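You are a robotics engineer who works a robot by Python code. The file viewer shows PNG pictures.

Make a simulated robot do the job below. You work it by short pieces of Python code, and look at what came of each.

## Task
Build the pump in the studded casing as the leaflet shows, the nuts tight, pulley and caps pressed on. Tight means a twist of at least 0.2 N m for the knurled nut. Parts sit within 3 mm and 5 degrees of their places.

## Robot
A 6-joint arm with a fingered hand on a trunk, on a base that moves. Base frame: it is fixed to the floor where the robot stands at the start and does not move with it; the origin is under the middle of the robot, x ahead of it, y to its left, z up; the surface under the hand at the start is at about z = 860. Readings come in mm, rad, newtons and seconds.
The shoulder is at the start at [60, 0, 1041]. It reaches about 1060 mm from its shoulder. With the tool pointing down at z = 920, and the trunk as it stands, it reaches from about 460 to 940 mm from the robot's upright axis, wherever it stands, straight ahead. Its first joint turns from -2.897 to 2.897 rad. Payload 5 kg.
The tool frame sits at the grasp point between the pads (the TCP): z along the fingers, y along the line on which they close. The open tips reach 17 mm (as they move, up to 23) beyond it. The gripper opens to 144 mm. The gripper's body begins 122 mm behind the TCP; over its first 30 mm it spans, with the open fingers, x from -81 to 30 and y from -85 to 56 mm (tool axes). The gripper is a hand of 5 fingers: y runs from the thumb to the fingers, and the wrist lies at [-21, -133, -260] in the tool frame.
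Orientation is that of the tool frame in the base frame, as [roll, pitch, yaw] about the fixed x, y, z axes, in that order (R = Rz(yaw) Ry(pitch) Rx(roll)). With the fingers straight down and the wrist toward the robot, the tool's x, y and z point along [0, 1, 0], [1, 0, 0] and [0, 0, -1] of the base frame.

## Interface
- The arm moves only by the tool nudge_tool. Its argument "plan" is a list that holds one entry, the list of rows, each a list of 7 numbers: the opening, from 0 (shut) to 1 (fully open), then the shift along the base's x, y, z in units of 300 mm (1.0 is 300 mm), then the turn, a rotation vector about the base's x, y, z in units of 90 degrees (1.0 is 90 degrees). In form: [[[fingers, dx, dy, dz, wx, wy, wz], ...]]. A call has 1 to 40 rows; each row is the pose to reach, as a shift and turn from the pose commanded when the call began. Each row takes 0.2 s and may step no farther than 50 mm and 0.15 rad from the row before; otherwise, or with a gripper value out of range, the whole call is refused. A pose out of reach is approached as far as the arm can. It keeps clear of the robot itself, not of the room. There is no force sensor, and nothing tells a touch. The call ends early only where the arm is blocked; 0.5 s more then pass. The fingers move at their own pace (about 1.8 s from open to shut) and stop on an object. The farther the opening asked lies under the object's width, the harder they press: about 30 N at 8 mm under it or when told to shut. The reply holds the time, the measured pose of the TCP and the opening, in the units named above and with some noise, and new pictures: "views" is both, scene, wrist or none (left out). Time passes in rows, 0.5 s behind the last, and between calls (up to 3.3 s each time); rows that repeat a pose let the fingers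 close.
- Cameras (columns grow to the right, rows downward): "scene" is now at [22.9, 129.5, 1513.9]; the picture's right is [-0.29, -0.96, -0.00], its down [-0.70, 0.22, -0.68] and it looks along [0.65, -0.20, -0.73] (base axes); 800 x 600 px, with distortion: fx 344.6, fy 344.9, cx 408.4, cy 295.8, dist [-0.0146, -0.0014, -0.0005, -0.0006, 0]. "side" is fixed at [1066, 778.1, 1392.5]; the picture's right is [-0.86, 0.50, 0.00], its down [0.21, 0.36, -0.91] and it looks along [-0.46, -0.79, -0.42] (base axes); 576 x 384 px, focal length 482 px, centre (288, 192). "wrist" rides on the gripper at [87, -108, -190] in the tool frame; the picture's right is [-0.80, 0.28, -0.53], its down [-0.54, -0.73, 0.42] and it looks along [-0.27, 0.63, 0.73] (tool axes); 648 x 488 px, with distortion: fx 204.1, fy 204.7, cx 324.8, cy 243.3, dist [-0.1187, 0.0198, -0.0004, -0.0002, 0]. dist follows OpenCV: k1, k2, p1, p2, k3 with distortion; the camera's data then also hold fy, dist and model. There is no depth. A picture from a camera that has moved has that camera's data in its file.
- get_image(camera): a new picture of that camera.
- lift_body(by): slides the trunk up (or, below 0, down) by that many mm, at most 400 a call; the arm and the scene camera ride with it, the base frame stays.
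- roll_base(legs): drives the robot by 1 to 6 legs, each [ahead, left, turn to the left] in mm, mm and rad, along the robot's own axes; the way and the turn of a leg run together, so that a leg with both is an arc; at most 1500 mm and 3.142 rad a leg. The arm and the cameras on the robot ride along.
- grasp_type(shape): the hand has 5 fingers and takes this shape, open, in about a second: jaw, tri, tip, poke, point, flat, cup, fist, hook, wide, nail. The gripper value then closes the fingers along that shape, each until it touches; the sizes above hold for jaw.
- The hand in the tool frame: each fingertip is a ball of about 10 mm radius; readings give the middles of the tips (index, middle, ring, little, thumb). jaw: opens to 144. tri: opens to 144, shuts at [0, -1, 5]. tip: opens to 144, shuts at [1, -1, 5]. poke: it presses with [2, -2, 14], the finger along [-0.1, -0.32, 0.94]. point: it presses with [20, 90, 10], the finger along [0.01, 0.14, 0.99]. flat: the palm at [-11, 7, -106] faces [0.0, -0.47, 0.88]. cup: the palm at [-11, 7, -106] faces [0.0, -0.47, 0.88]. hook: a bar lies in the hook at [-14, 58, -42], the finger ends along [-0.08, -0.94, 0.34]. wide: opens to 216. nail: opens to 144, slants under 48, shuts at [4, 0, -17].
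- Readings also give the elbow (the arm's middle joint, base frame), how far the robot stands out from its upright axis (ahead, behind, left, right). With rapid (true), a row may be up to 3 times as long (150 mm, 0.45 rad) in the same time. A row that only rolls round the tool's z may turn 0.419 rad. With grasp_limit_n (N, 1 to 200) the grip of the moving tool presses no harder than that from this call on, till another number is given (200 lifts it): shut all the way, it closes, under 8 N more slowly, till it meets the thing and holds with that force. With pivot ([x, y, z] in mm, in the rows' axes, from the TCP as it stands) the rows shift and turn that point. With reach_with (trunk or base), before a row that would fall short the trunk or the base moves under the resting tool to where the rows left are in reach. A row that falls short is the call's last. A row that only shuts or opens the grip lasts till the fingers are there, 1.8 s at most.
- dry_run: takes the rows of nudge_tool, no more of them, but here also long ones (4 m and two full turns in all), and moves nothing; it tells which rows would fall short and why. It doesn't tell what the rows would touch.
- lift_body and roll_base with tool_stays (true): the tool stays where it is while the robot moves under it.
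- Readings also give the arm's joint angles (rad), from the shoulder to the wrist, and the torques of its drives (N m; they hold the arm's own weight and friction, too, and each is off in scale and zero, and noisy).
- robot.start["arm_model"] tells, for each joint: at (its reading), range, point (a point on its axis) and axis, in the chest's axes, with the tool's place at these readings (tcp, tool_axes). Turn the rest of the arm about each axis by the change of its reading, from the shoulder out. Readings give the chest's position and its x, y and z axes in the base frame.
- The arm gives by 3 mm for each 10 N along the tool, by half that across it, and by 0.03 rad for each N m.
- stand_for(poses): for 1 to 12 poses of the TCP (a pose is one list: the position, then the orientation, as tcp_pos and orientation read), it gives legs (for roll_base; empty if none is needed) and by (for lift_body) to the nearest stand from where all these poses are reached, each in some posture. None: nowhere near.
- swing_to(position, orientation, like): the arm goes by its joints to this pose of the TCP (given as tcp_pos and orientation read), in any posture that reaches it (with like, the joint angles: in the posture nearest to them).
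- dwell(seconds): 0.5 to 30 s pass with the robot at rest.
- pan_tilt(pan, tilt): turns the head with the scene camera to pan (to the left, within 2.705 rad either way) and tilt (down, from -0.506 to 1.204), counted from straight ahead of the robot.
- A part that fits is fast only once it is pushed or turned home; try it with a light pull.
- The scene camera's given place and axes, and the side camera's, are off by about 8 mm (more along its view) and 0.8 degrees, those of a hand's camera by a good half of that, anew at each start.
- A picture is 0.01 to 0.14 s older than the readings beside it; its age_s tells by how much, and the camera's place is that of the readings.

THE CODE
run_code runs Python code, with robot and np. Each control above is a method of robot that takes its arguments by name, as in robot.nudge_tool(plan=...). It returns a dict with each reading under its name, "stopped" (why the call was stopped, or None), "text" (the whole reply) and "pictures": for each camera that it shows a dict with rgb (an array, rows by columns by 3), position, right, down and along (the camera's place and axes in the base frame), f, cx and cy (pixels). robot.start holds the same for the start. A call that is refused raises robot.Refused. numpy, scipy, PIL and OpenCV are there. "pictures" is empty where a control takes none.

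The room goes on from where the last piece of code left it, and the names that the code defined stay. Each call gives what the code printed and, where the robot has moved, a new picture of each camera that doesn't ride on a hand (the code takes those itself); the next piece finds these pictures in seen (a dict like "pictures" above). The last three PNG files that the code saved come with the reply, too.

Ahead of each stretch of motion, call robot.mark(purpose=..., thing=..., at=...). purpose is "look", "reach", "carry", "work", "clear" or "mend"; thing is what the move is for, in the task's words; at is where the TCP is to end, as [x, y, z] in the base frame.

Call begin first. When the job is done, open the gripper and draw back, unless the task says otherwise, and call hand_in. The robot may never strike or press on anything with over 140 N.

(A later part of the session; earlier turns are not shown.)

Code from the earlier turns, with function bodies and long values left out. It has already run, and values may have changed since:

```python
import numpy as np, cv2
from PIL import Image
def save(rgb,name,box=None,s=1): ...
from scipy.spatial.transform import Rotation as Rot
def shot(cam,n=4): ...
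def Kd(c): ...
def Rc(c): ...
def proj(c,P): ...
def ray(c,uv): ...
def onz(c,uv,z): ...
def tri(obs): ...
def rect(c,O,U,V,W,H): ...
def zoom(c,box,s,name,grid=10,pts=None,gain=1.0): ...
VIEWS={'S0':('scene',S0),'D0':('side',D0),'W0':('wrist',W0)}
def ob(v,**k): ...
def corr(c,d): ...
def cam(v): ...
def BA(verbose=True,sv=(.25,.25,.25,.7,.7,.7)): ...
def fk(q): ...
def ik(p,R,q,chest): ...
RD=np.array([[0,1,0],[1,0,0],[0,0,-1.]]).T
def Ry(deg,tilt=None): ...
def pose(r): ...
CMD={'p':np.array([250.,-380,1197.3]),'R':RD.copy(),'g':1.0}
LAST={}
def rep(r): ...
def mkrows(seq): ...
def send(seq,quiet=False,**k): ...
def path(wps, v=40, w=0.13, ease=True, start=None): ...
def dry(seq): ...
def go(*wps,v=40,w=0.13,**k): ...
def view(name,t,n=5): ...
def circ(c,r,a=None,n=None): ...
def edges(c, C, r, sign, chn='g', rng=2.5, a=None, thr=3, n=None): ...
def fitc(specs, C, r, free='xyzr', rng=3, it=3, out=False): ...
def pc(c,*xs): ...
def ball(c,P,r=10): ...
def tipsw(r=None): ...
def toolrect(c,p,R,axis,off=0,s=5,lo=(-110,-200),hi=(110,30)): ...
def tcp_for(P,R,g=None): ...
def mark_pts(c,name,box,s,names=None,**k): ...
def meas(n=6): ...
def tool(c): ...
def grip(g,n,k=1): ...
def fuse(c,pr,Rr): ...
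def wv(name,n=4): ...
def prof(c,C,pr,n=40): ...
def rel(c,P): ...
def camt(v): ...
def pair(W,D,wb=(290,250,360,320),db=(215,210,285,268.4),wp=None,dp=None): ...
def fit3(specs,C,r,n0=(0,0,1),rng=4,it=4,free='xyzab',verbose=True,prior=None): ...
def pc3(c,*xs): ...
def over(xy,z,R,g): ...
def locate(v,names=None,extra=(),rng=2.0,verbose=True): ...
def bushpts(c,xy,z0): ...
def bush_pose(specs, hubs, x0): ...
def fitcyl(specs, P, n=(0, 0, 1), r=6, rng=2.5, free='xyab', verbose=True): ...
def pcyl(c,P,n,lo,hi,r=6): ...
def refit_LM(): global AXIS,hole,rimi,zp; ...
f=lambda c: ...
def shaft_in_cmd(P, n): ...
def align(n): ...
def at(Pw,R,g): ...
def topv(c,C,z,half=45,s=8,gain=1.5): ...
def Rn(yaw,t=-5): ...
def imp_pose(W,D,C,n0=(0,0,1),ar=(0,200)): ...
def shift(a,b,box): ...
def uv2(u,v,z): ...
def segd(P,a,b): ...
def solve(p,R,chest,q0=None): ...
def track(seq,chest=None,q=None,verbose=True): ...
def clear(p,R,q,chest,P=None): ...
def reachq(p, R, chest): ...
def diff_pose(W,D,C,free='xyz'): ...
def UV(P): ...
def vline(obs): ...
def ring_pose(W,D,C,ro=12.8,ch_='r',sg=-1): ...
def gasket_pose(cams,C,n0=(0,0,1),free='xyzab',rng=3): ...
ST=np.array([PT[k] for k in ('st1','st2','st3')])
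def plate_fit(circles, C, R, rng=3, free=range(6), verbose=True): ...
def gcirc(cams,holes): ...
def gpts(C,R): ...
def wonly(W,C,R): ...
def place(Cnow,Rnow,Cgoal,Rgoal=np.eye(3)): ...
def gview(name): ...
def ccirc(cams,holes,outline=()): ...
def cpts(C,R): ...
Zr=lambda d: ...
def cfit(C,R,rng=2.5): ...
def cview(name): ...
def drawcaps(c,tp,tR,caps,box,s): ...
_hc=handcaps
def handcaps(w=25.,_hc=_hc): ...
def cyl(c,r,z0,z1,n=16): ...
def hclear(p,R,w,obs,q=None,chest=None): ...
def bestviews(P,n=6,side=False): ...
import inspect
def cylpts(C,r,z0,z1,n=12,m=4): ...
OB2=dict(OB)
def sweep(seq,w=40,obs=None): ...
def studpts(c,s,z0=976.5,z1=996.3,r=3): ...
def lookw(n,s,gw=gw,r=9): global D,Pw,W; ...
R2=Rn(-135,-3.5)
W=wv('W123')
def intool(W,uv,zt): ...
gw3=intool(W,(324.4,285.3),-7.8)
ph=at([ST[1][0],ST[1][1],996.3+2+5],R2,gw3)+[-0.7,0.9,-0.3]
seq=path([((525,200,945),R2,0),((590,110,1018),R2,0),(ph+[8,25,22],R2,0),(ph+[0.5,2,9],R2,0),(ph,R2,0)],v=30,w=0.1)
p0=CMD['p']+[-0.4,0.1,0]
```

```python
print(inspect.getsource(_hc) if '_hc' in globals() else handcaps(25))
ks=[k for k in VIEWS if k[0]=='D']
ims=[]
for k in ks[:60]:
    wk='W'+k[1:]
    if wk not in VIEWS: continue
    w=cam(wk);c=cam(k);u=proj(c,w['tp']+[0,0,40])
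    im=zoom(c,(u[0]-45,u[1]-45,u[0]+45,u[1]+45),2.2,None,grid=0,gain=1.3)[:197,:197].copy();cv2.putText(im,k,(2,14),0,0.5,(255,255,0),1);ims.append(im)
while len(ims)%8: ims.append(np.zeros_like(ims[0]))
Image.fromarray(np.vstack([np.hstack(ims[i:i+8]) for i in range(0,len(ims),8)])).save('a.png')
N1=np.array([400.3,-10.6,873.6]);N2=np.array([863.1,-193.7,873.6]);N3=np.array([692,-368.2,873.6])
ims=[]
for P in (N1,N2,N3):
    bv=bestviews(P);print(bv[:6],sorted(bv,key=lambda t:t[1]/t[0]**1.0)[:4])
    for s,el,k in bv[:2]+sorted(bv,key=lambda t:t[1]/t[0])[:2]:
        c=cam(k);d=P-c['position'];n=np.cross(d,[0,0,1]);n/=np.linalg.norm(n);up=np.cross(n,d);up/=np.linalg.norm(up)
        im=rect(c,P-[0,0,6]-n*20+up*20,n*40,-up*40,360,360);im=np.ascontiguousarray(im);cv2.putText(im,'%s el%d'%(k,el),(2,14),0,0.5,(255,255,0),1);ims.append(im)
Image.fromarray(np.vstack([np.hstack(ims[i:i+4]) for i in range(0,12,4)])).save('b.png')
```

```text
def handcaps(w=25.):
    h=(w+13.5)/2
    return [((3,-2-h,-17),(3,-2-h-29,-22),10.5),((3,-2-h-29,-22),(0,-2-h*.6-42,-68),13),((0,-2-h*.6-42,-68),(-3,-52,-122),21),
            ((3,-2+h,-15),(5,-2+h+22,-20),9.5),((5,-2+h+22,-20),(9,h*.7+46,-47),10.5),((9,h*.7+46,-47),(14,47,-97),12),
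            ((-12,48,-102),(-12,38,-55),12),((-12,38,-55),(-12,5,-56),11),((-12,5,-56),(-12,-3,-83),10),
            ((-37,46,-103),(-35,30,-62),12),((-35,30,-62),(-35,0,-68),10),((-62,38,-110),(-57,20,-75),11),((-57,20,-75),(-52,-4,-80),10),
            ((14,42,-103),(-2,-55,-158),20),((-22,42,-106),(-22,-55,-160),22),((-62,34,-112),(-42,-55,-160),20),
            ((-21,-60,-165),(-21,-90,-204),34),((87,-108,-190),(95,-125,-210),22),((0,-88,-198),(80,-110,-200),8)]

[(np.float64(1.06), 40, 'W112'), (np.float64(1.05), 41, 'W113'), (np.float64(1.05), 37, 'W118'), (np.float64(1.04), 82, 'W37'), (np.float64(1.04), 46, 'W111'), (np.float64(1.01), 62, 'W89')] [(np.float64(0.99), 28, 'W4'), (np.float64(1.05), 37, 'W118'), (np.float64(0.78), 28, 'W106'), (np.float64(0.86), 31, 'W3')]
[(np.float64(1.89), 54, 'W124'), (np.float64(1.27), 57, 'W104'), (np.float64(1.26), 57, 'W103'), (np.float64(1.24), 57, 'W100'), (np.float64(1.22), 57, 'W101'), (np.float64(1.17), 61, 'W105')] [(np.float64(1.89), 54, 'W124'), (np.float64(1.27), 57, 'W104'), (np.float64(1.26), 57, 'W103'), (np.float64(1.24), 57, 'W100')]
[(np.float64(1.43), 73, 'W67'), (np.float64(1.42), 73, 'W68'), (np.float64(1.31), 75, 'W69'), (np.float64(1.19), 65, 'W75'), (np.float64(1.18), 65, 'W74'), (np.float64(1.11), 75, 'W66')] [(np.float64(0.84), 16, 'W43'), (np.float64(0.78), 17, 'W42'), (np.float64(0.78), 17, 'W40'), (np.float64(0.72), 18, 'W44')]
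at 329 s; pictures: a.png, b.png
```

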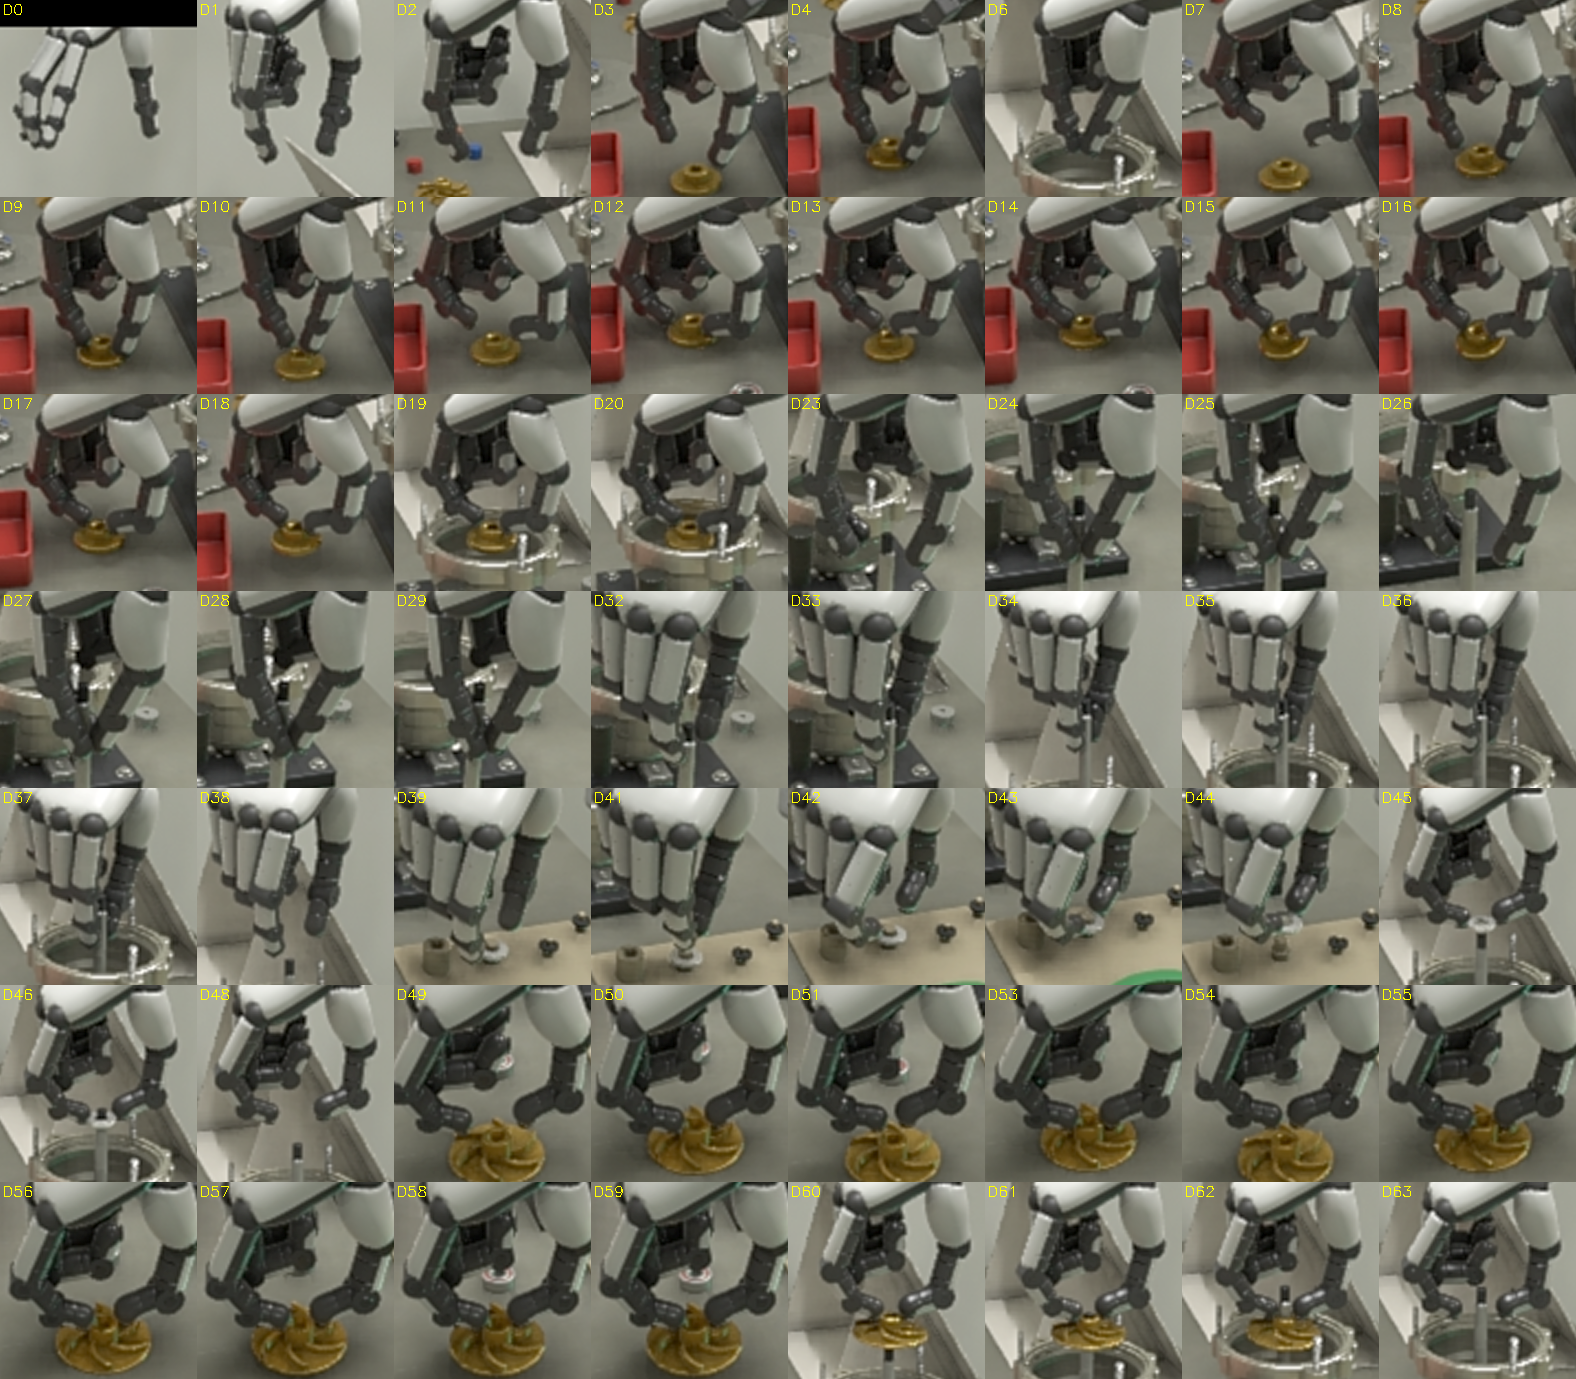

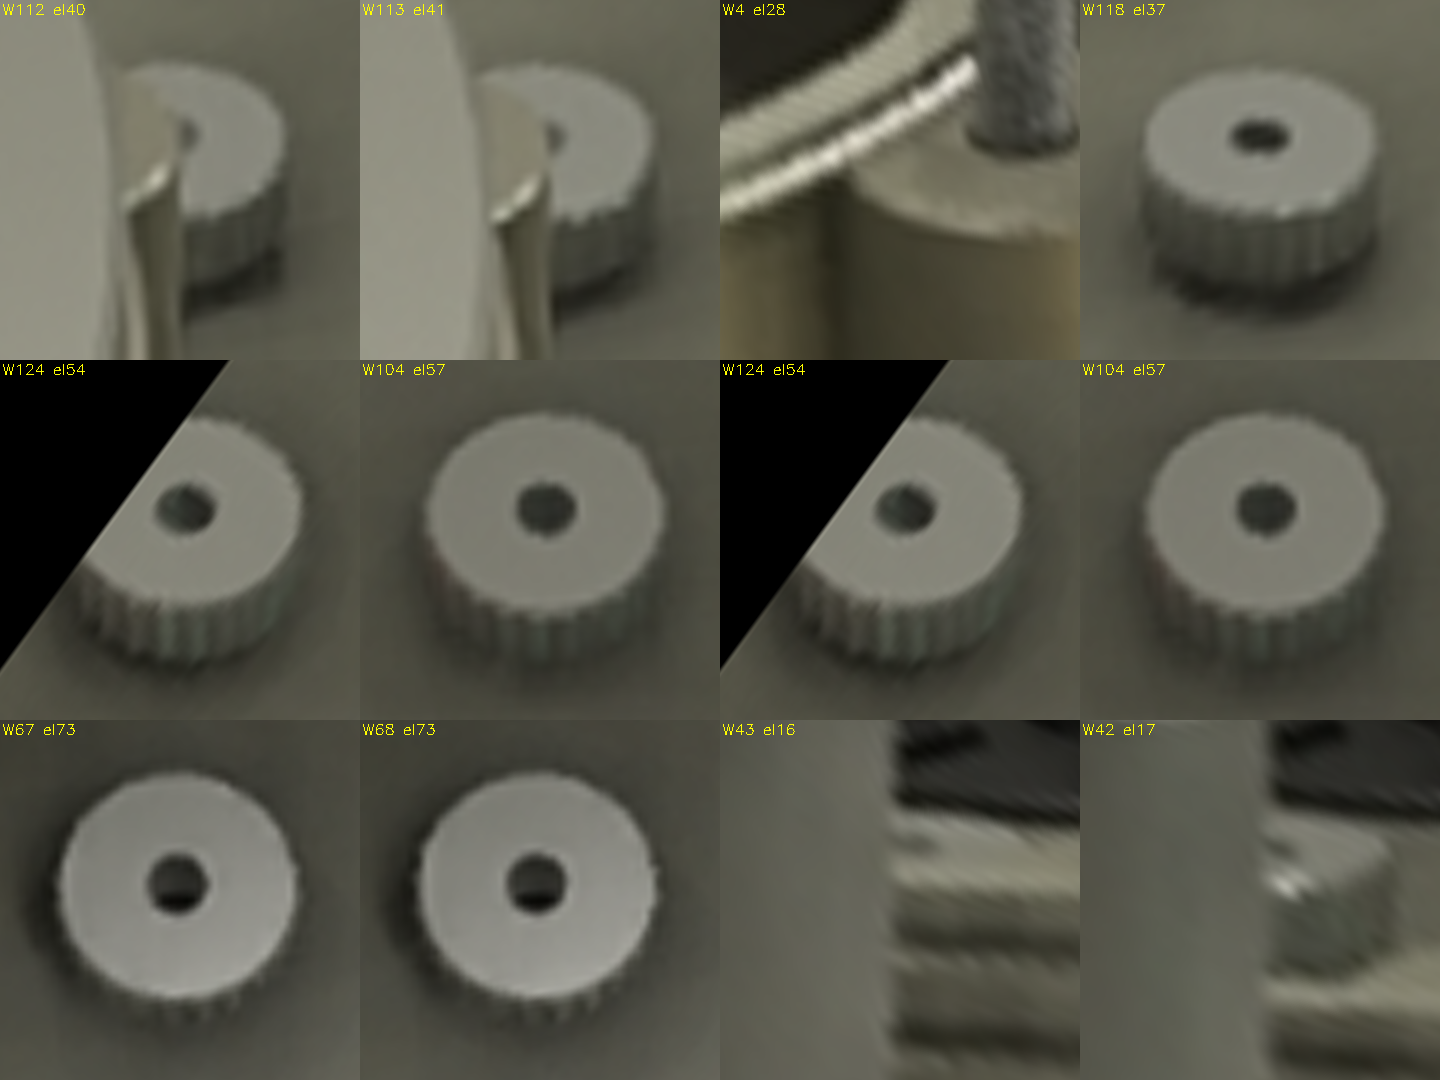

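```python
gn=np.array([3.5,-2.0,-16.5]);ch=np.array(LAST['chest position'])
OBn={k:OB2[k] for k in ('leaf','shaft','boss','ports')}
for i in (1,0,2):
    print('st',i+1)
    ob=dict(OBn);ob['studs']=np.vstack([cylpts(ST[j],13,978,996,16,3) for j in range(3) if j!=i])
    q=np.array(LAST['joint angles'])
    for yaw in list(range(-135,-231,-10))+['r']+list(range(-125,-4,10)):
        if yaw=='r': q=np.array(LAST['joint angles']);continue
        R=Rn(yaw,-3.5);o=[]
        for top in (1005,991.5):
            p=at([ST[i][0],ST[i][1],top],R,gn);q,e=ik(p,R,q,ch);h=hclear(p,R,33,ob,q,ch);k=min(h,key=h.get);o.append((k,h[k]))
        print(yaw,o,h,q.round(2)[[4,5,6]],round(e,1))
```

```text
, 'boss': 21, 'ports': 3, 'studs': 42} [-0.94  2.22  2.15] 0.0
-175 [('ports', 14), ('ports', 1)] {'leaf': 73, 'shaft': 13, 'boss': 14, 'ports': 1, 'studs': 36} [-0.88  2.27  2.23] 0.0
-185 [('ports', 14), ('ports', 2)] {'leaf': 76, 'shaft': 11, 'boss': 7, 'ports': 2, 'studs': 33} [-0.81  2.3   2.34] 0.0
-195 [('shaft', 10), ('boss', 1)] {'leaf': 80, 'shaft': 10, 'boss': 1, 'ports': 6, 'studs': 33} [-0.71  2.29  2.48] 0.0
-205 [('shaft', 3), ('boss', -2)] {'leaf': 85, 'shaft': 0, 'boss': -2, 'ports': 12, 'studs': 36} [-0.59  2.24  2.63] 0.0
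-215 [('shaft', -3), ('shaft', -9)] {'leaf': 91, 'shaft': -9, 'boss': -3, 'ports': 20, 'studs': 42} [-0.46  2.17  2.79] 0.0
-225 [('shaft', -2), ('shaft', -8)] {'leaf': 97, 'shaft': -8, 'boss': -3, 'ports': 27, 'studs': 50} [-0.33  2.08  2.96] 0.0
-125 [('ports', 32), ('shaft', 21)] {'leaf': 65, 'shaft': 21, 'boss': 37, 'ports': 27, 'studs': 50} [-1.06  1.82  1.94] 0.0
-115 [('shaft', 34), ('shaft', 22)] {'leaf': 57, 'shaft': 22, 'boss': 33, 'ports': 32, 'studs': 49} [-1.08  1.69  1.91] 0.0
-105 [('boss', 31), ('shaft', 25)] {'leaf': 47, 'shaft': 25, 'boss': 29, 'ports': 36, 'studs': 49} [-1.11  1.56  1.88] 0.0
-95 [('boss', 27), ('boss', 24)] {'leaf': 40, 'shaft': 28, 'boss': 24, 'ports': 40, 'studs': 44} [-1.14  1.42  1.85] 0.0
-85 [('boss', 21), ('boss', 16)] {'leaf': 36, 'shaft': 27, 'boss': 16, 'ports': 43, 'studs': 39} [-1.17  1.28  1.83] 0.0
-75 [('boss', 13), ('boss', 7)] {'leaf': 38, 'shaft': 18, 'boss': 7, 'ports': 39, 'studs': 36} [-1.21  1.14  1.8 ] 0.0
-65 [('boss', 7), ('boss', -1)] {'leaf': 42, 'shaft': 10, 'boss': -1, 'ports': 35, 'studs': 37} [-1.26  0.99  1.78] 0.0
-55 [('shaft', 2), ('boss', -8)] {'leaf': 43, 'shaft': 1, 'boss': -8, 'ports': 31, 'studs': 40} [-1.31  0.83  1.75] 0.0
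-45 [('shaft', -6), ('shaft', -8)] {'leaf': 41, 'shaft': -8, 'boss': -8, 'ports': 26, 'studs': 45} [-1.37  0.67  1.72] 0.0
-35 [('shaft', -9), ('shaft', -11)] {'leaf': 38, 'shaft': -11, 'boss': -9, 'ports': 18, 'studs': 41} [-1.43  0.5   1.7 ] 0.0
-25 [('shaft', -3), ('boss', -8)] {'leaf': 31, 'shaft': -4, 'boss': -8, 'ports': 10, 'studs': 35} [-1.5   0.32  1.67] 0.0
-15 [('shaft', 5), ('boss', -7)] {'leaf': 24, 'shaft': 5, 'boss': -7, 'ports': 1, 'studs': 30} [-1.59  0.14  1.67] 0.0
-5 [('ports', 7), ('ports', -6)] {'leaf': 23, 'shaft': 14, 'boss': 1, 'ports': -6, 'studs': 29} [-1.4  -0.04  1.39] 0.0
st 1
-135 [('ports', 17), ('ports', 6)] {'leaf': 120, 'shaft': 19, 'boss': 14, 'ports': 6, 'studs': 42} [-0.95  1.98  2.11] 0.0
-145 [('ports', 18), ('ports', 8)] {'leaf': 124, 'shaft': 30, 'boss': 22, 'ports': 8, 'studs': 45} [-0.9   2.05  2.17] 0.0
-155 [('ports', 21), ('ports', 12)] {'leaf': 129, 'shaft': 40, 'boss': 29, 'ports': 12, 'studs': 51} [-0.85  2.11  2.25] 0.0
-165 [('ports', 25), ('ports', 18)] {'leaf': 137, 'shaft': 49, 'boss': 37, 'ports': 18, 'studs': 59} [-0.78  2.15  2.34] 0.0
-175 [('ports', 31), ('ports', 25)] {'leaf': 142, 'shaft': 55, 'boss': 42, 'ports': 25, 'studs': 68} [-0.7   2.16  2.45] 0.0
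-185 [('ports', 38), ('ports', 33)] {'leaf': 148, 'shaft': 59, 'boss': 46, 'ports': 33, 'studs': 78} [-0.61  2.15  2.58] 0.0
-195 [('ports', 44), ('ports', 40)] {'leaf': 149, 'shaft': 58, 'boss': 44, 'ports': 40, 'studs': 70} [-0.5   2.11  2.72] 0.0
-205 [('boss', 42), ('boss', 40)] {'leaf': 125, 'shaft': 54, 'boss': 40, 'ports': 46, 'studs': 61} [-0.38  2.04  2.86] 0.0
-215 [('boss', 38), ('boss', 35)] {'leaf': 101, 'shaft': 49, 'boss': 35, 'ports': 50, 'studs': 52} [-0.25  1.96  3.01] 0.0
-225 [('boss', 31), ('boss', 27)] {'leaf': 78, 'shaft': 41, 'boss': 27, 'ports': 52, 'studs': 45} [-0.13  1.86  3.15] 0.0
-125 [('shaft', 14), ('boss', 8)] {'leaf': 119, 'shaft': 9, 'boss': 8, 'ports': 9, 'studs': 41} [-0.98  1.88  2.06] 0.0
-115 [('shaft', 7), ('shaft', 0)] {'leaf': 121, 'shaft': 0, 'boss': 3, 'ports': 14, 'studs': 45} [-1.02  1.78  2.01] 0.0
-105 [('shaft', 4), ('shaft', -3)] {'leaf': 125, 'shaft': -3, 'boss': 1, 'ports': 20, 'studs': 51} [-1.05  1.67  1.98] 0.0
-95 [('shaft', 6), ('shaft', 0)] {'leaf': 122, 'shaft': 0, 'boss': 1, 'ports': 28, 'studs': 44} [-1.08  1.55  1.94] 0.0
-85 [('shaft', 12), ('boss', 4)] {'leaf': 115, 'shaft': 8, 'boss': 4, 'ports': 35, 'studs': 40} [-1.12  1.42  1.91] 0.0
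-75 [('boss', 17), ('boss', 9)] {'leaf': 105, 'shaft': 17, 'boss': 9, 'ports': 40, 'studs': 38} [-1.16  1.29  1.89] 0.0
-65 [('boss', 22), ('boss', 15)] {'leaf': 98, 'shaft': 19, 'boss': 15, 'ports': 41, 'studs': 39} [-1.21  1.15  1.86] 0.0
-55 [('shaft', 27), ('shaft', 15)] {'leaf': 93, 'shaft': 15, 'boss': 23, 'ports': 44, 'studs': 44} [-1.26  1.01  1.83] 0.0
-45 [('shaft', 25), ('shaft', 14)] {'leaf': 92, 'shaft': 14, 'boss': 31, 'ports': 47, 'studs': 51} [-1.32  0.86  1.81] 0.0
-35 [('shaft', 26), ('shaft', 15)] {'leaf': 95, 'shaft': 15, 'boss': 36, 'ports': 48, 'studs': 57} [-1.39  0.7   1.78] 0.0
-25 [('shaft', 29), ('shaft', 19)] {'leaf': 100, 'shaft': 19, 'boss': 38, 'ports': 44, 'studs': 56} [-1.46  0.54  1.76] 0.0
-15 [('shaft', 34), ('shaft', 23)] {'leaf': 103, 'shaft': 23, 'boss': 40, 'ports': 39, 'studs': 54} [-1.55  0.36  1.75] 0.0
-5 [('ports', 36), ('shaft', 26)] {'leaf': 102, 'shaft': 26, 'boss': 43, 'ports': 32, 'studs': 53} [-1.71  0.19  1.8 ] 0.0
st 3
-135 [('shaft', 3), ('boss', -8)] {'leaf': 6, 'shaft': 3, 'boss': -8, 'ports': 3, 'studs': 41} [-0.92  1.75  2.16] 0.0
-145 [('shaft', -6), ('boss', -7)] {'leaf': 15, 'shaft': -6, 'boss': -7, 'ports': 11, 'studs': 45} [-0.87  1.82  2.22] 0.0
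-155 [('shaft', -11), ('shaft', -12)] {'leaf': 24, 'shaft': -12, 'boss': -9, 'ports': 20, 'studs': 43} [-0.82  1.89  2.28] 0.0
-165 [('shaft', -6), ('shaft', -8)] {'leaf': 34, 'shaft': -8, 'boss': -7, 'ports': 11, 'studs': 36} [-0.76  1.93  2.36] 0.0
-175 [('shaft', 2), ('boss', -8)] {'leaf': 40, 'shaft': 1, 'boss': -8, 'ports': 2, 'studs': 31} [-0.69  1.96  2.44] 0.0
-185 [('ports', 7), ('ports', -5)] {'leaf': 47, 'shaft': 10, 'boss': 0, 'ports': -5, 'studs': 29} [-0.61  1.97  2.54] 0.0
-195 [('ports', 7), ('ports', -7)] {'leaf': 50, 'shaft': 18, 'boss': 8, 'ports': -7, 'studs': 30} [-0.52  1.96  2.64] 0.0
-205 [('ports', 7), ('ports', -6)] {'leaf': 49, 'shaft': 27, 'boss': 17, 'ports': -6, 'studs': 35} [-0.43  1.94  2.76] 0.0
-215 [('ports', 10), ('ports', 0)] {'leaf': 43, 'shaft': 27, 'boss': 24, 'ports': 0, 'studs': 41} [-0.32  1.89  2.88] 0.0
-225 [('ports', 15), ('ports', 8)] {'leaf': 28, 'shaft': 23, 'boss': 29, 'ports': 8, 'studs': 49} [-0.21  1.83  3.  ] 0.0
-125 [('leaf', 1), ('ports', -5)] {'leaf': 0, 'shaft': 12, 'boss': 0, 'ports': -5, 'studs': 40} [-0.97  1.66  2.11] 0.0
-115 [('leaf', 1), ('ports', -7)] {'leaf': 5, 'shaft': 21, 'boss': 9, 'ports': -7, 'studs': 42} [-1.01  1.57  2.07] 0.0
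-105 [('ports', 7), ('ports', -6)] {'leaf': 12, 'shaft': 30, 'boss': 18, 'ports': -6, 'studs': 46} [-1.06  1.47  2.04] 0.0
-95 [('ports', 10), ('ports', 1)] {'leaf': 16, 'shaft': 37, 'boss': 25, 'ports': 1, 'studs': 53} [-1.11  1.36  2.  ] 0.0
-85 [('leaf', 13), ('ports', 9)] {'leaf': 10, 'shaft': 42, 'boss': 29, 'ports': 9, 'studs': 60} [-1.16  1.24  1.97] 0.0
-75 [('leaf', 9), ('leaf', 6)] {'leaf': 6, 'shaft': 46, 'boss': 33, 'ports': 18, 'studs': 69} [-1.22  1.12  1.94] 0.0
-65 [('leaf', 6), ('leaf', 4)] {'leaf': 4, 'shaft': 50, 'boss': 37, 'ports': 26, 'studs': 68} [-1.29  0.99  1.91] 0.0
-55 [('leaf', 2), ('leaf', 0)] {'leaf': 0, 'shaft': 48, 'boss': 35, 'ports': 18, 'studs': 59} [-1.35  0.85  1.88] 0.0
-45 [('leaf', 1), ('leaf', -4)] {'leaf': -4, 'shaft': 44, 'boss': 31, 'ports': 11, 'studs': 50} [-1.43  0.69  1.85] 0.0
-35 [('leaf', -10), ('leaf', -13)] {'leaf': -13, 'shaft': 38, 'boss': 26, 'ports': 5, 'studs': 42} [-1.52  0.52  1.82] 0.0
-25 [('leaf', -13), ('leaf', -15)] {'leaf': -15, 'shaft': 30, 'boss': 18, 'ports': 1, 'studs': 36} [-1.63  0.34  1.83] 0.0
-15 [('leaf', -14), ('leaf', -13)] {'leaf': -13, 'shaft': 21, 'boss': 11, 'ports': 1, 'studs': 33} [-1.89  0.16  1.97] 0.0
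-5 [('leaf', -10), ('leaf', -9)] {'leaf': -9, 'shaft': 11, 'boss': 4, 'ports': 3, 'studs': 33} [-0.71 -0.07  0.7 ] 0.0
at 329 s; pictures: none, as the robot has not moved
```

```python
ims=[];ims2=[]
for n in (2,3,4,9,26,27):
    w=camt('W%d'%n);c=cam('D%d'%n)
    # rectify side view on the tool's y-z plane at x=3
    o=w['tp']+w['tR']@np.array([3,80,-110.]);im=rect(c,o,w['tR']@np.array([0,-160.,0]),w['tR']@np.array([0,0,140.]),512,448)
    im=np.ascontiguousarray((255*(im/255.)**(1/1.5)).astype(np.uint8))
    for y in range(-80,81,20): X=int((80-y)*3.2);cv2.line(im,(X,0),(X,447),(255,255,0) if y==0 else (90,90,200),1);cv2.putText(im,str(y),(X+2,12),0,0.4,(255,255,0),1)
    for z in range(-100,31,20): Y=int((z+110)*3.2);cv2.line(im,(0,Y),(511,Y),(255,255,0) if z==0 else (90,90,200),1);cv2.putText(im,str(z),(2,Y-2),0,0.4,(255,255,0),1)
    ims.append(im);ims2.append(zoom(w,(280,235,380,335),5.12,None,gain=1.8)[:511,:511]);print(n,w['tp'],np.degrees(Rot.from_matrix(w['tR']@RD.T).as_rotvec()))
Image.fromarray(np.vstack([np.hstack(ims[:3]),np.hstack(ims[3:])])).save('a.png')
Image.fromarray(np.vstack([np.hstack(ims2[:3]),np.hstack(ims2[3:])])).save('b.png')
```

```text
2 [ 663.08  -45.33 1050.23] [ -0.06  -0.02 -22.2 ]
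3 [703.23   1.72 910.82] [ -2.24  -3.45 -65.08]
4 [703.88  -1.01 883.13] [ -2.08  -3.36 -65.05]
9 [703.49  -7.96 883.6 ] [ -0.06  -0.24 -55.12]
26 [610.35 179.08 962.21] [ -0.09   0.1  -60.  ]
27 [610.26 179.83 990.86] [ -0.15   0.08 -60.01]
at 329 s; pictures: a.png, b.png
```

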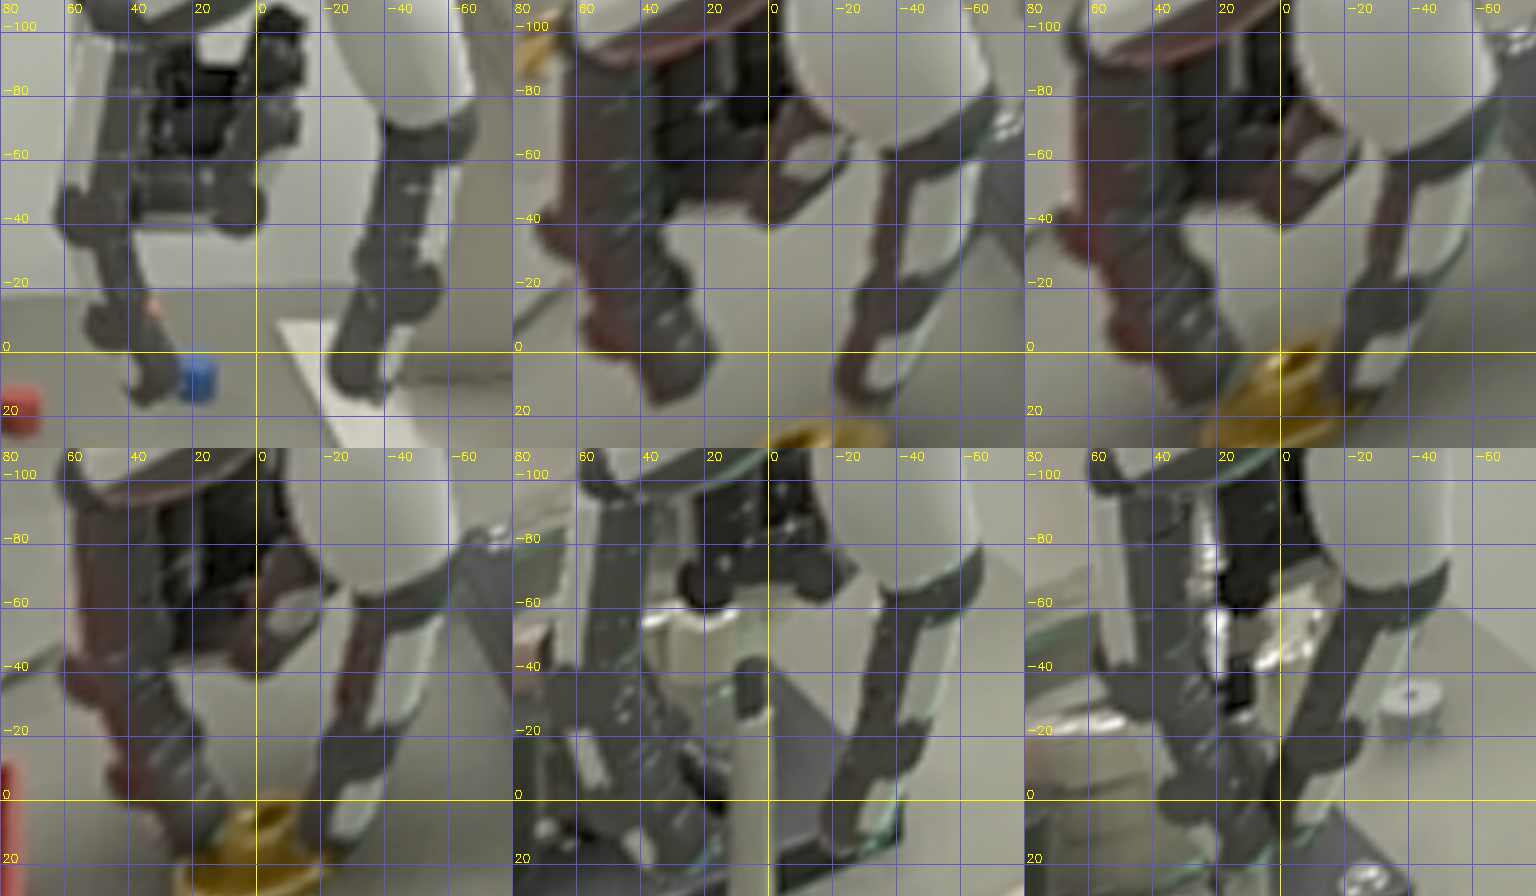

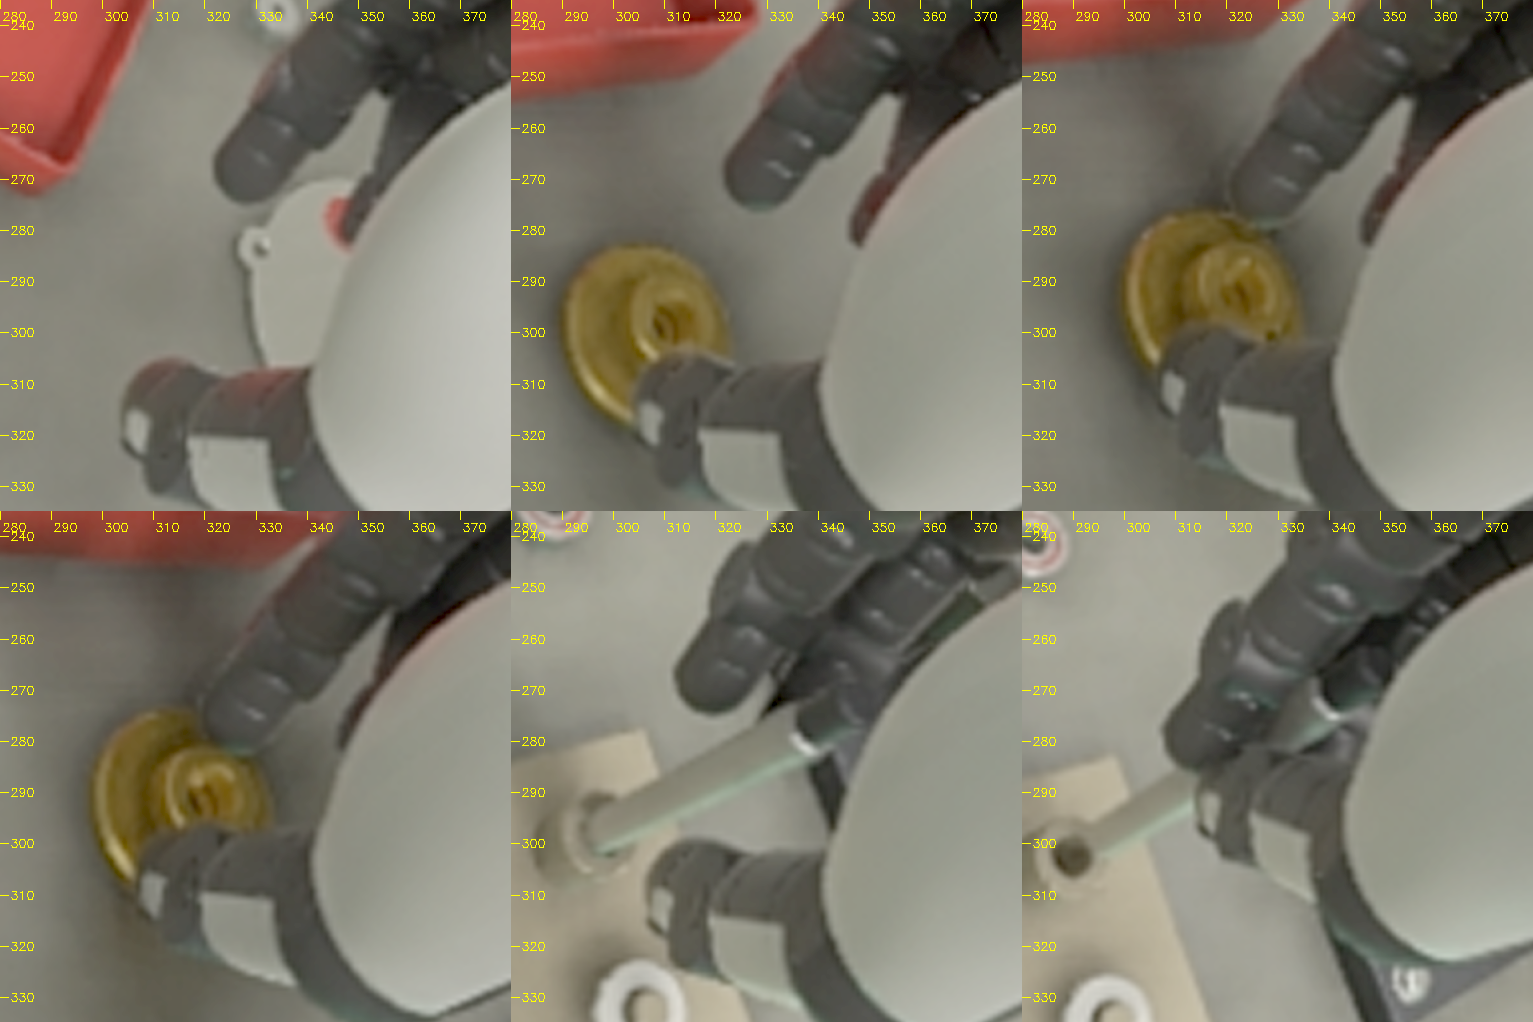

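```python
p0=CMD['p'].copy();RN=Rn(-88,-3.2)
hov=at(N3+[0,0,22],RN,gn)+[-0.8,0.8,0]
rel_=[(p0,R2,0.13),(p0+[0,0,0.5],R2,0.14),(p0+[0,0,6],R2,0.15),(p0+[0,0,17],R2,0.16)]
seq=path([(p0+[18,-10,32],Rn(-131,-3.5),0.18),((680,-170,1005),Rn(-105,-3.5),0.24),(hov+[0,25,40],RN,0.26),(hov,RN,0.26)],v=42,w=0.12,start=rel_[-1])
sweep(rel_+seq,50);print(hov)
```

```text
17 rows {'leaf': (62, 3), 'shaft': (21, 0), 'boss': (34, 0), 'ports': (20, 0), 'cover': (10, 0), 'st1': (75, 0), 'st2': (18, 0), 'st3': (59, 0)} q [ 0.36  0.89  0.    1.38 -1.2   0.96  1.58] step 0.13
[ 687.8  -370.44  879.24]
at 329 s; pictures: none, as the robot has not moved
```

```python
robot.mark(purpose='clear',thing='black washer',at=[float(x) for x in p0+[0,0,20]])
send(rel_,quiet=True)
robot.mark(purpose='reach',thing='knurled nut',at=[float(x) for x in hov-[0,0,22]])
send(seq)
W=wv('W126');D=view('D126','side',5)
x=fitc([(W,-1,'g',(0,360))],N3,13,free='xy',rng=3)
print('nut in tool',rel(W,N3),rel(W,x))
u=proj(D,N3)
im=pair(W,D,(285,255,355,325),(u[0]-22,u[1]-25,u[0]+23,u[1]+12.5),wp=np.vstack([proj(W,circ(N3,13))[::3],proj(W,circ(N3,3.3))[::6]]),dp=proj(D,circ(N3,13))[::6])
Image.fromarray(im).save('a.png');Image.fromarray(zoom(D,(265,140,365,215),12,None,gain=1.2)).save('b.png');Image.fromarray(W['rgb']).resize((1296,976)).save('c.png')
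```

```text
t 334.5 stop None tcp [ 688.  -369.9  880.8] err [0.2  0.54 1.56] rot err(deg) [ 0.01  0.12 -0.05] gap 36.0
  tips [[2.3, 28.3, -15.7], [-11.8, -6.0, -67.4], [-34.9, -10.4, -79.4], [-52.3, -12.3, -87.2], [3.1, -29.4, -18.4]]
  q [0.356, 0.887, 0.0, 1.37, -1.197, 0.97, 1.562] tau [-0.16, -32.88, -0.04, -14.81, -1.76, 0.06, -0.06] chest [1.6, -1.6, 1172.4]
W126 tool [ 688.33 -369.89  880.77] err [0.52 0.55 1.54] rot [0.02 0.13 0.01] cam-reading [ 0.65  0.02 -0.05]
circle [ 692.09 -368.18  873.6    13.  ] n [75] res 0.21
nut in tool [ 3.75 -1.95  7.07] [ 3.84 -1.97  7.07]
at 335 s; pictures: scene, side, a.png, b.png, c.png
```

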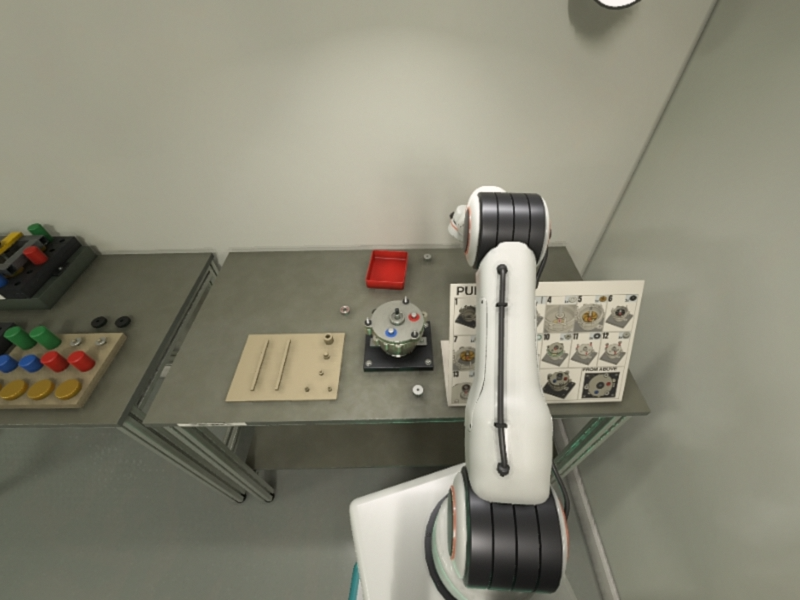

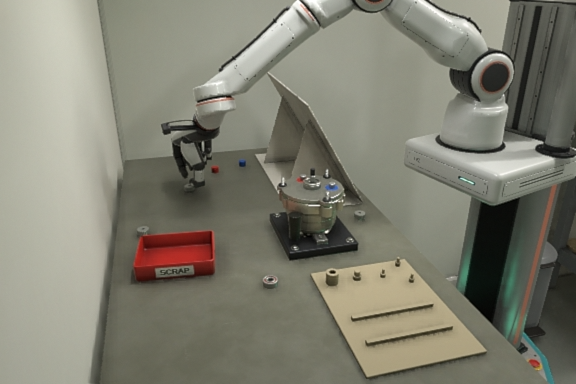

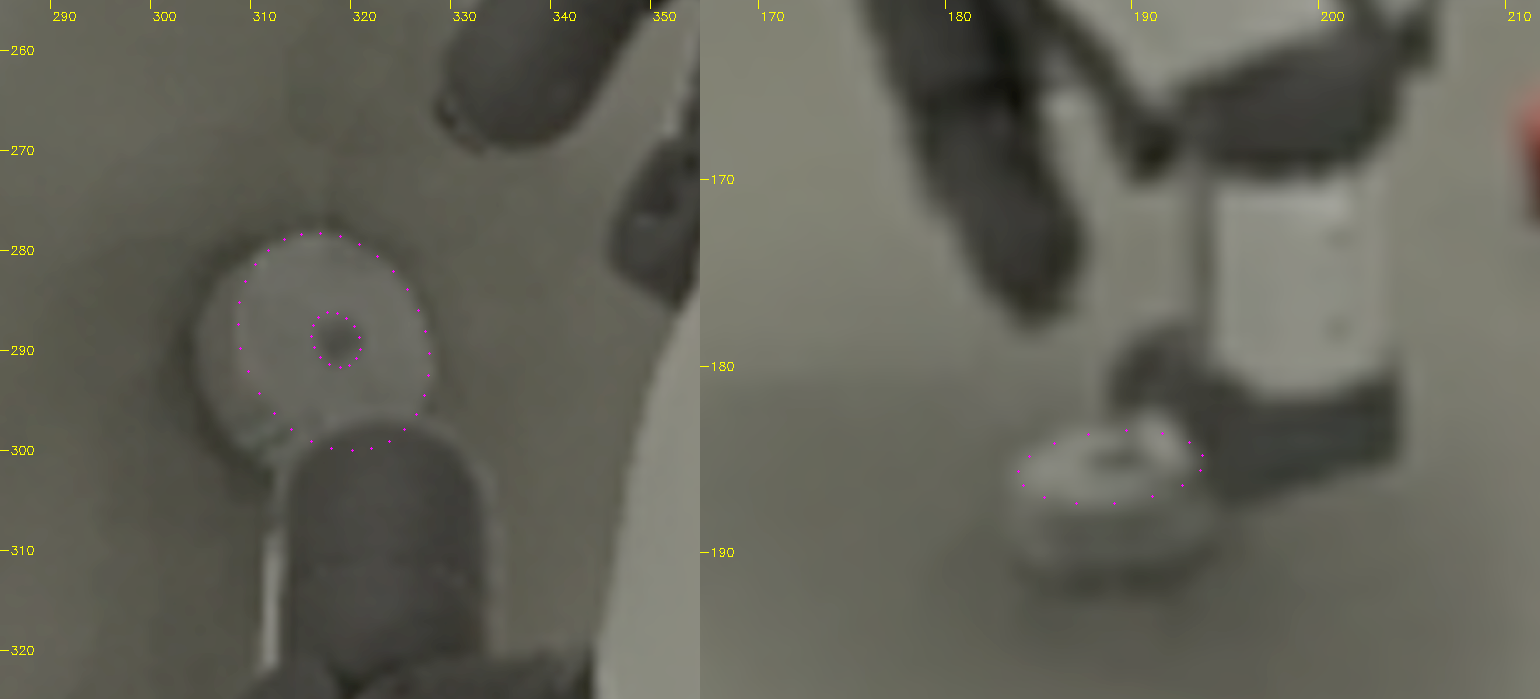

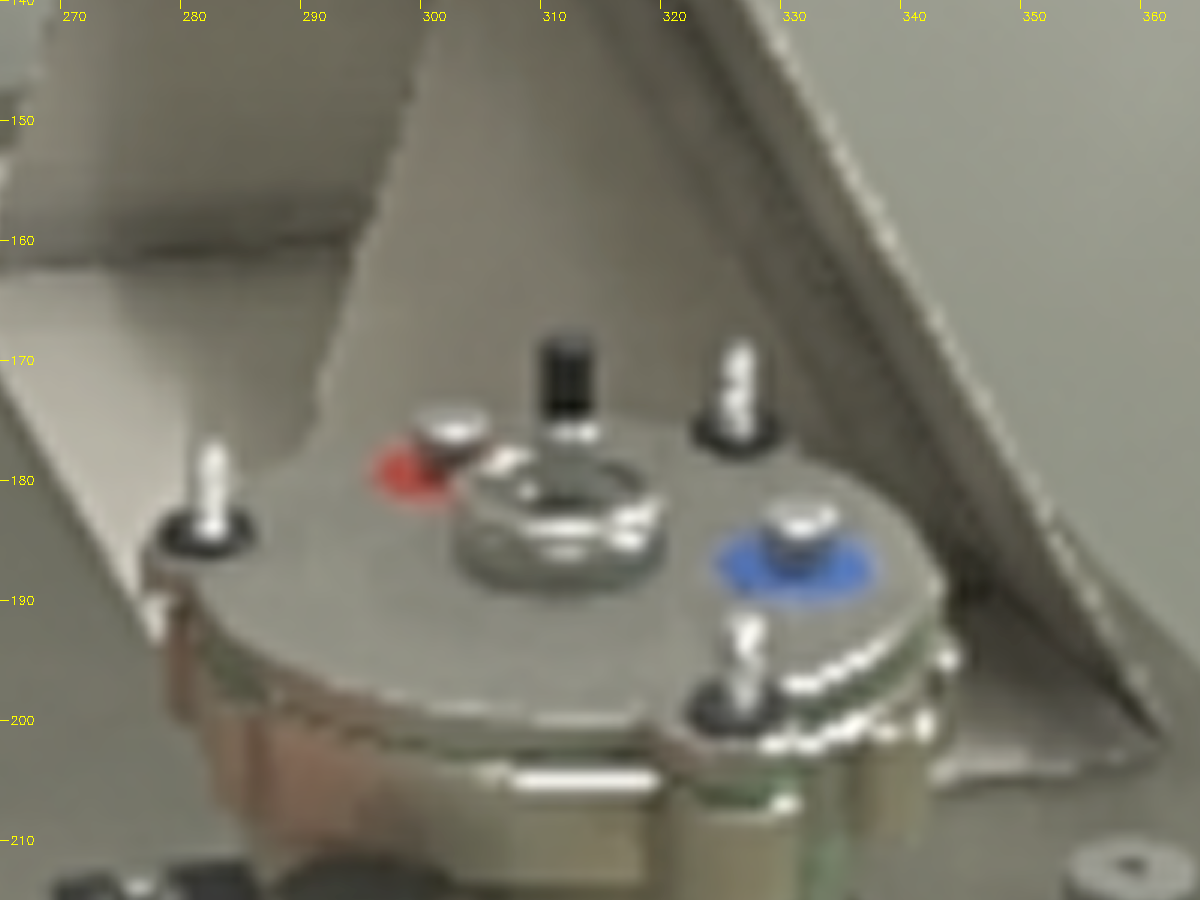

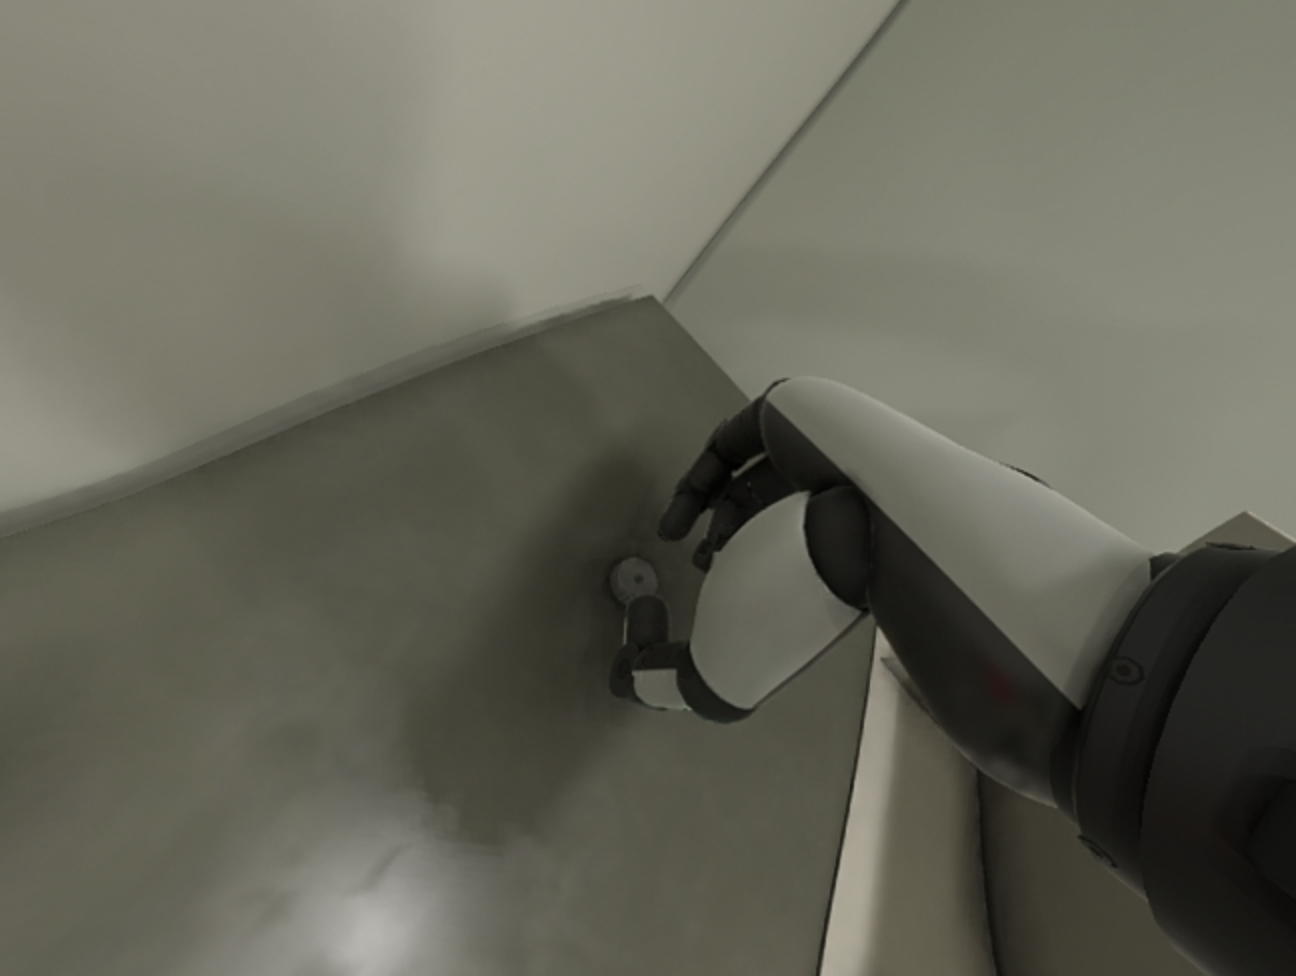

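```python
gn=np.array([3.5,-1.6,-17.0])
d=x[:3]-(W['tp']+W['tR']@gn);print(d)
p0=CMD['p'].copy();pg=p0+d
dn=[(p0+np.r_[d[:2],d[2]*f],RN,0.26) for f in (0.3,0.65,0.9,1.0)]+[(pg,RN,0.26)]
cl=[(pg,RN,0)]*4
up=[(pg+[0,0,z],RN,0) for z in (3,8,16,25)]
send(dn+cl,grasp_limit_n=15)
robot.mark(purpose='carry',thing='knurled nut',at=[590.,-41.,985.])
send(up)
W=wv('W127');D=view('D127','side',5)
Pw=W['tp']+W['tR']@gn;u=proj(D,Pw)
im=pair(W,D,(305,258,355,308),(u[0]-14,u[1]-12,u[0]+14,u[1]+12),wp=np.vstack([proj(W,circ(Pw,13)),proj(W,circ(Pw,3.3))])[::4],dp=proj(D,circ(Pw,13))[::6])
Image.fromarray(im).save('a.png')
```

```text
[  0.32  -0.95 -24.05]
t 337.9 stop None tcp [ 688.5 -371.4  855.2] err [ 0.38 -0.01  0.01] rot err(deg) [ 0.01  0.12 -0.05] gap 20.2
  tips [[3.7, 19.0, -15.5], [-11.8, -5.2, -82.4], [-35.5, -7.1, -92.2], [-51.8, -8.7, -99.3], [3.4, -22.1, -19.6]]
  q [0.358, 0.932, 0.0, 1.358, -1.215, 0.944, 1.606] tau [-0.46, -33.66, 0.08, -14.27, -1.78, 0.13, -0.01] chest [1.6, -1.7, 1172.4]
t 339.2 stop None tcp [ 689.2 -371.4  881.3] err [ 1.08 -0.01  1.11] rot err(deg) [0.01 0.23 0.06] gap 20.2
  tips [[3.7, 19.0, -15.5], [-12.0, -3.2, -83.2], [-35.7, -6.4, -93.2], [-52.1, -8.6, -99.9], [3.4, -22.1, -19.6]]
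  q [0.358, 0.888, 0.0, 1.367, -1.196, 0.97, 1.559] tau [-0.05, -34.09, -0.16, -14.28, -1.99, -0.13, 0.04] chest [1.7, -1.7, 1172.4]
W127 tool [ 689.85 -371.19  880.57] err [1.73 0.2  0.38] rot [0.04 0.18 0.05] cam-reading [ 1.31  0.42 -1.46]
at 339 s; pictures: scene, side, a.png
```

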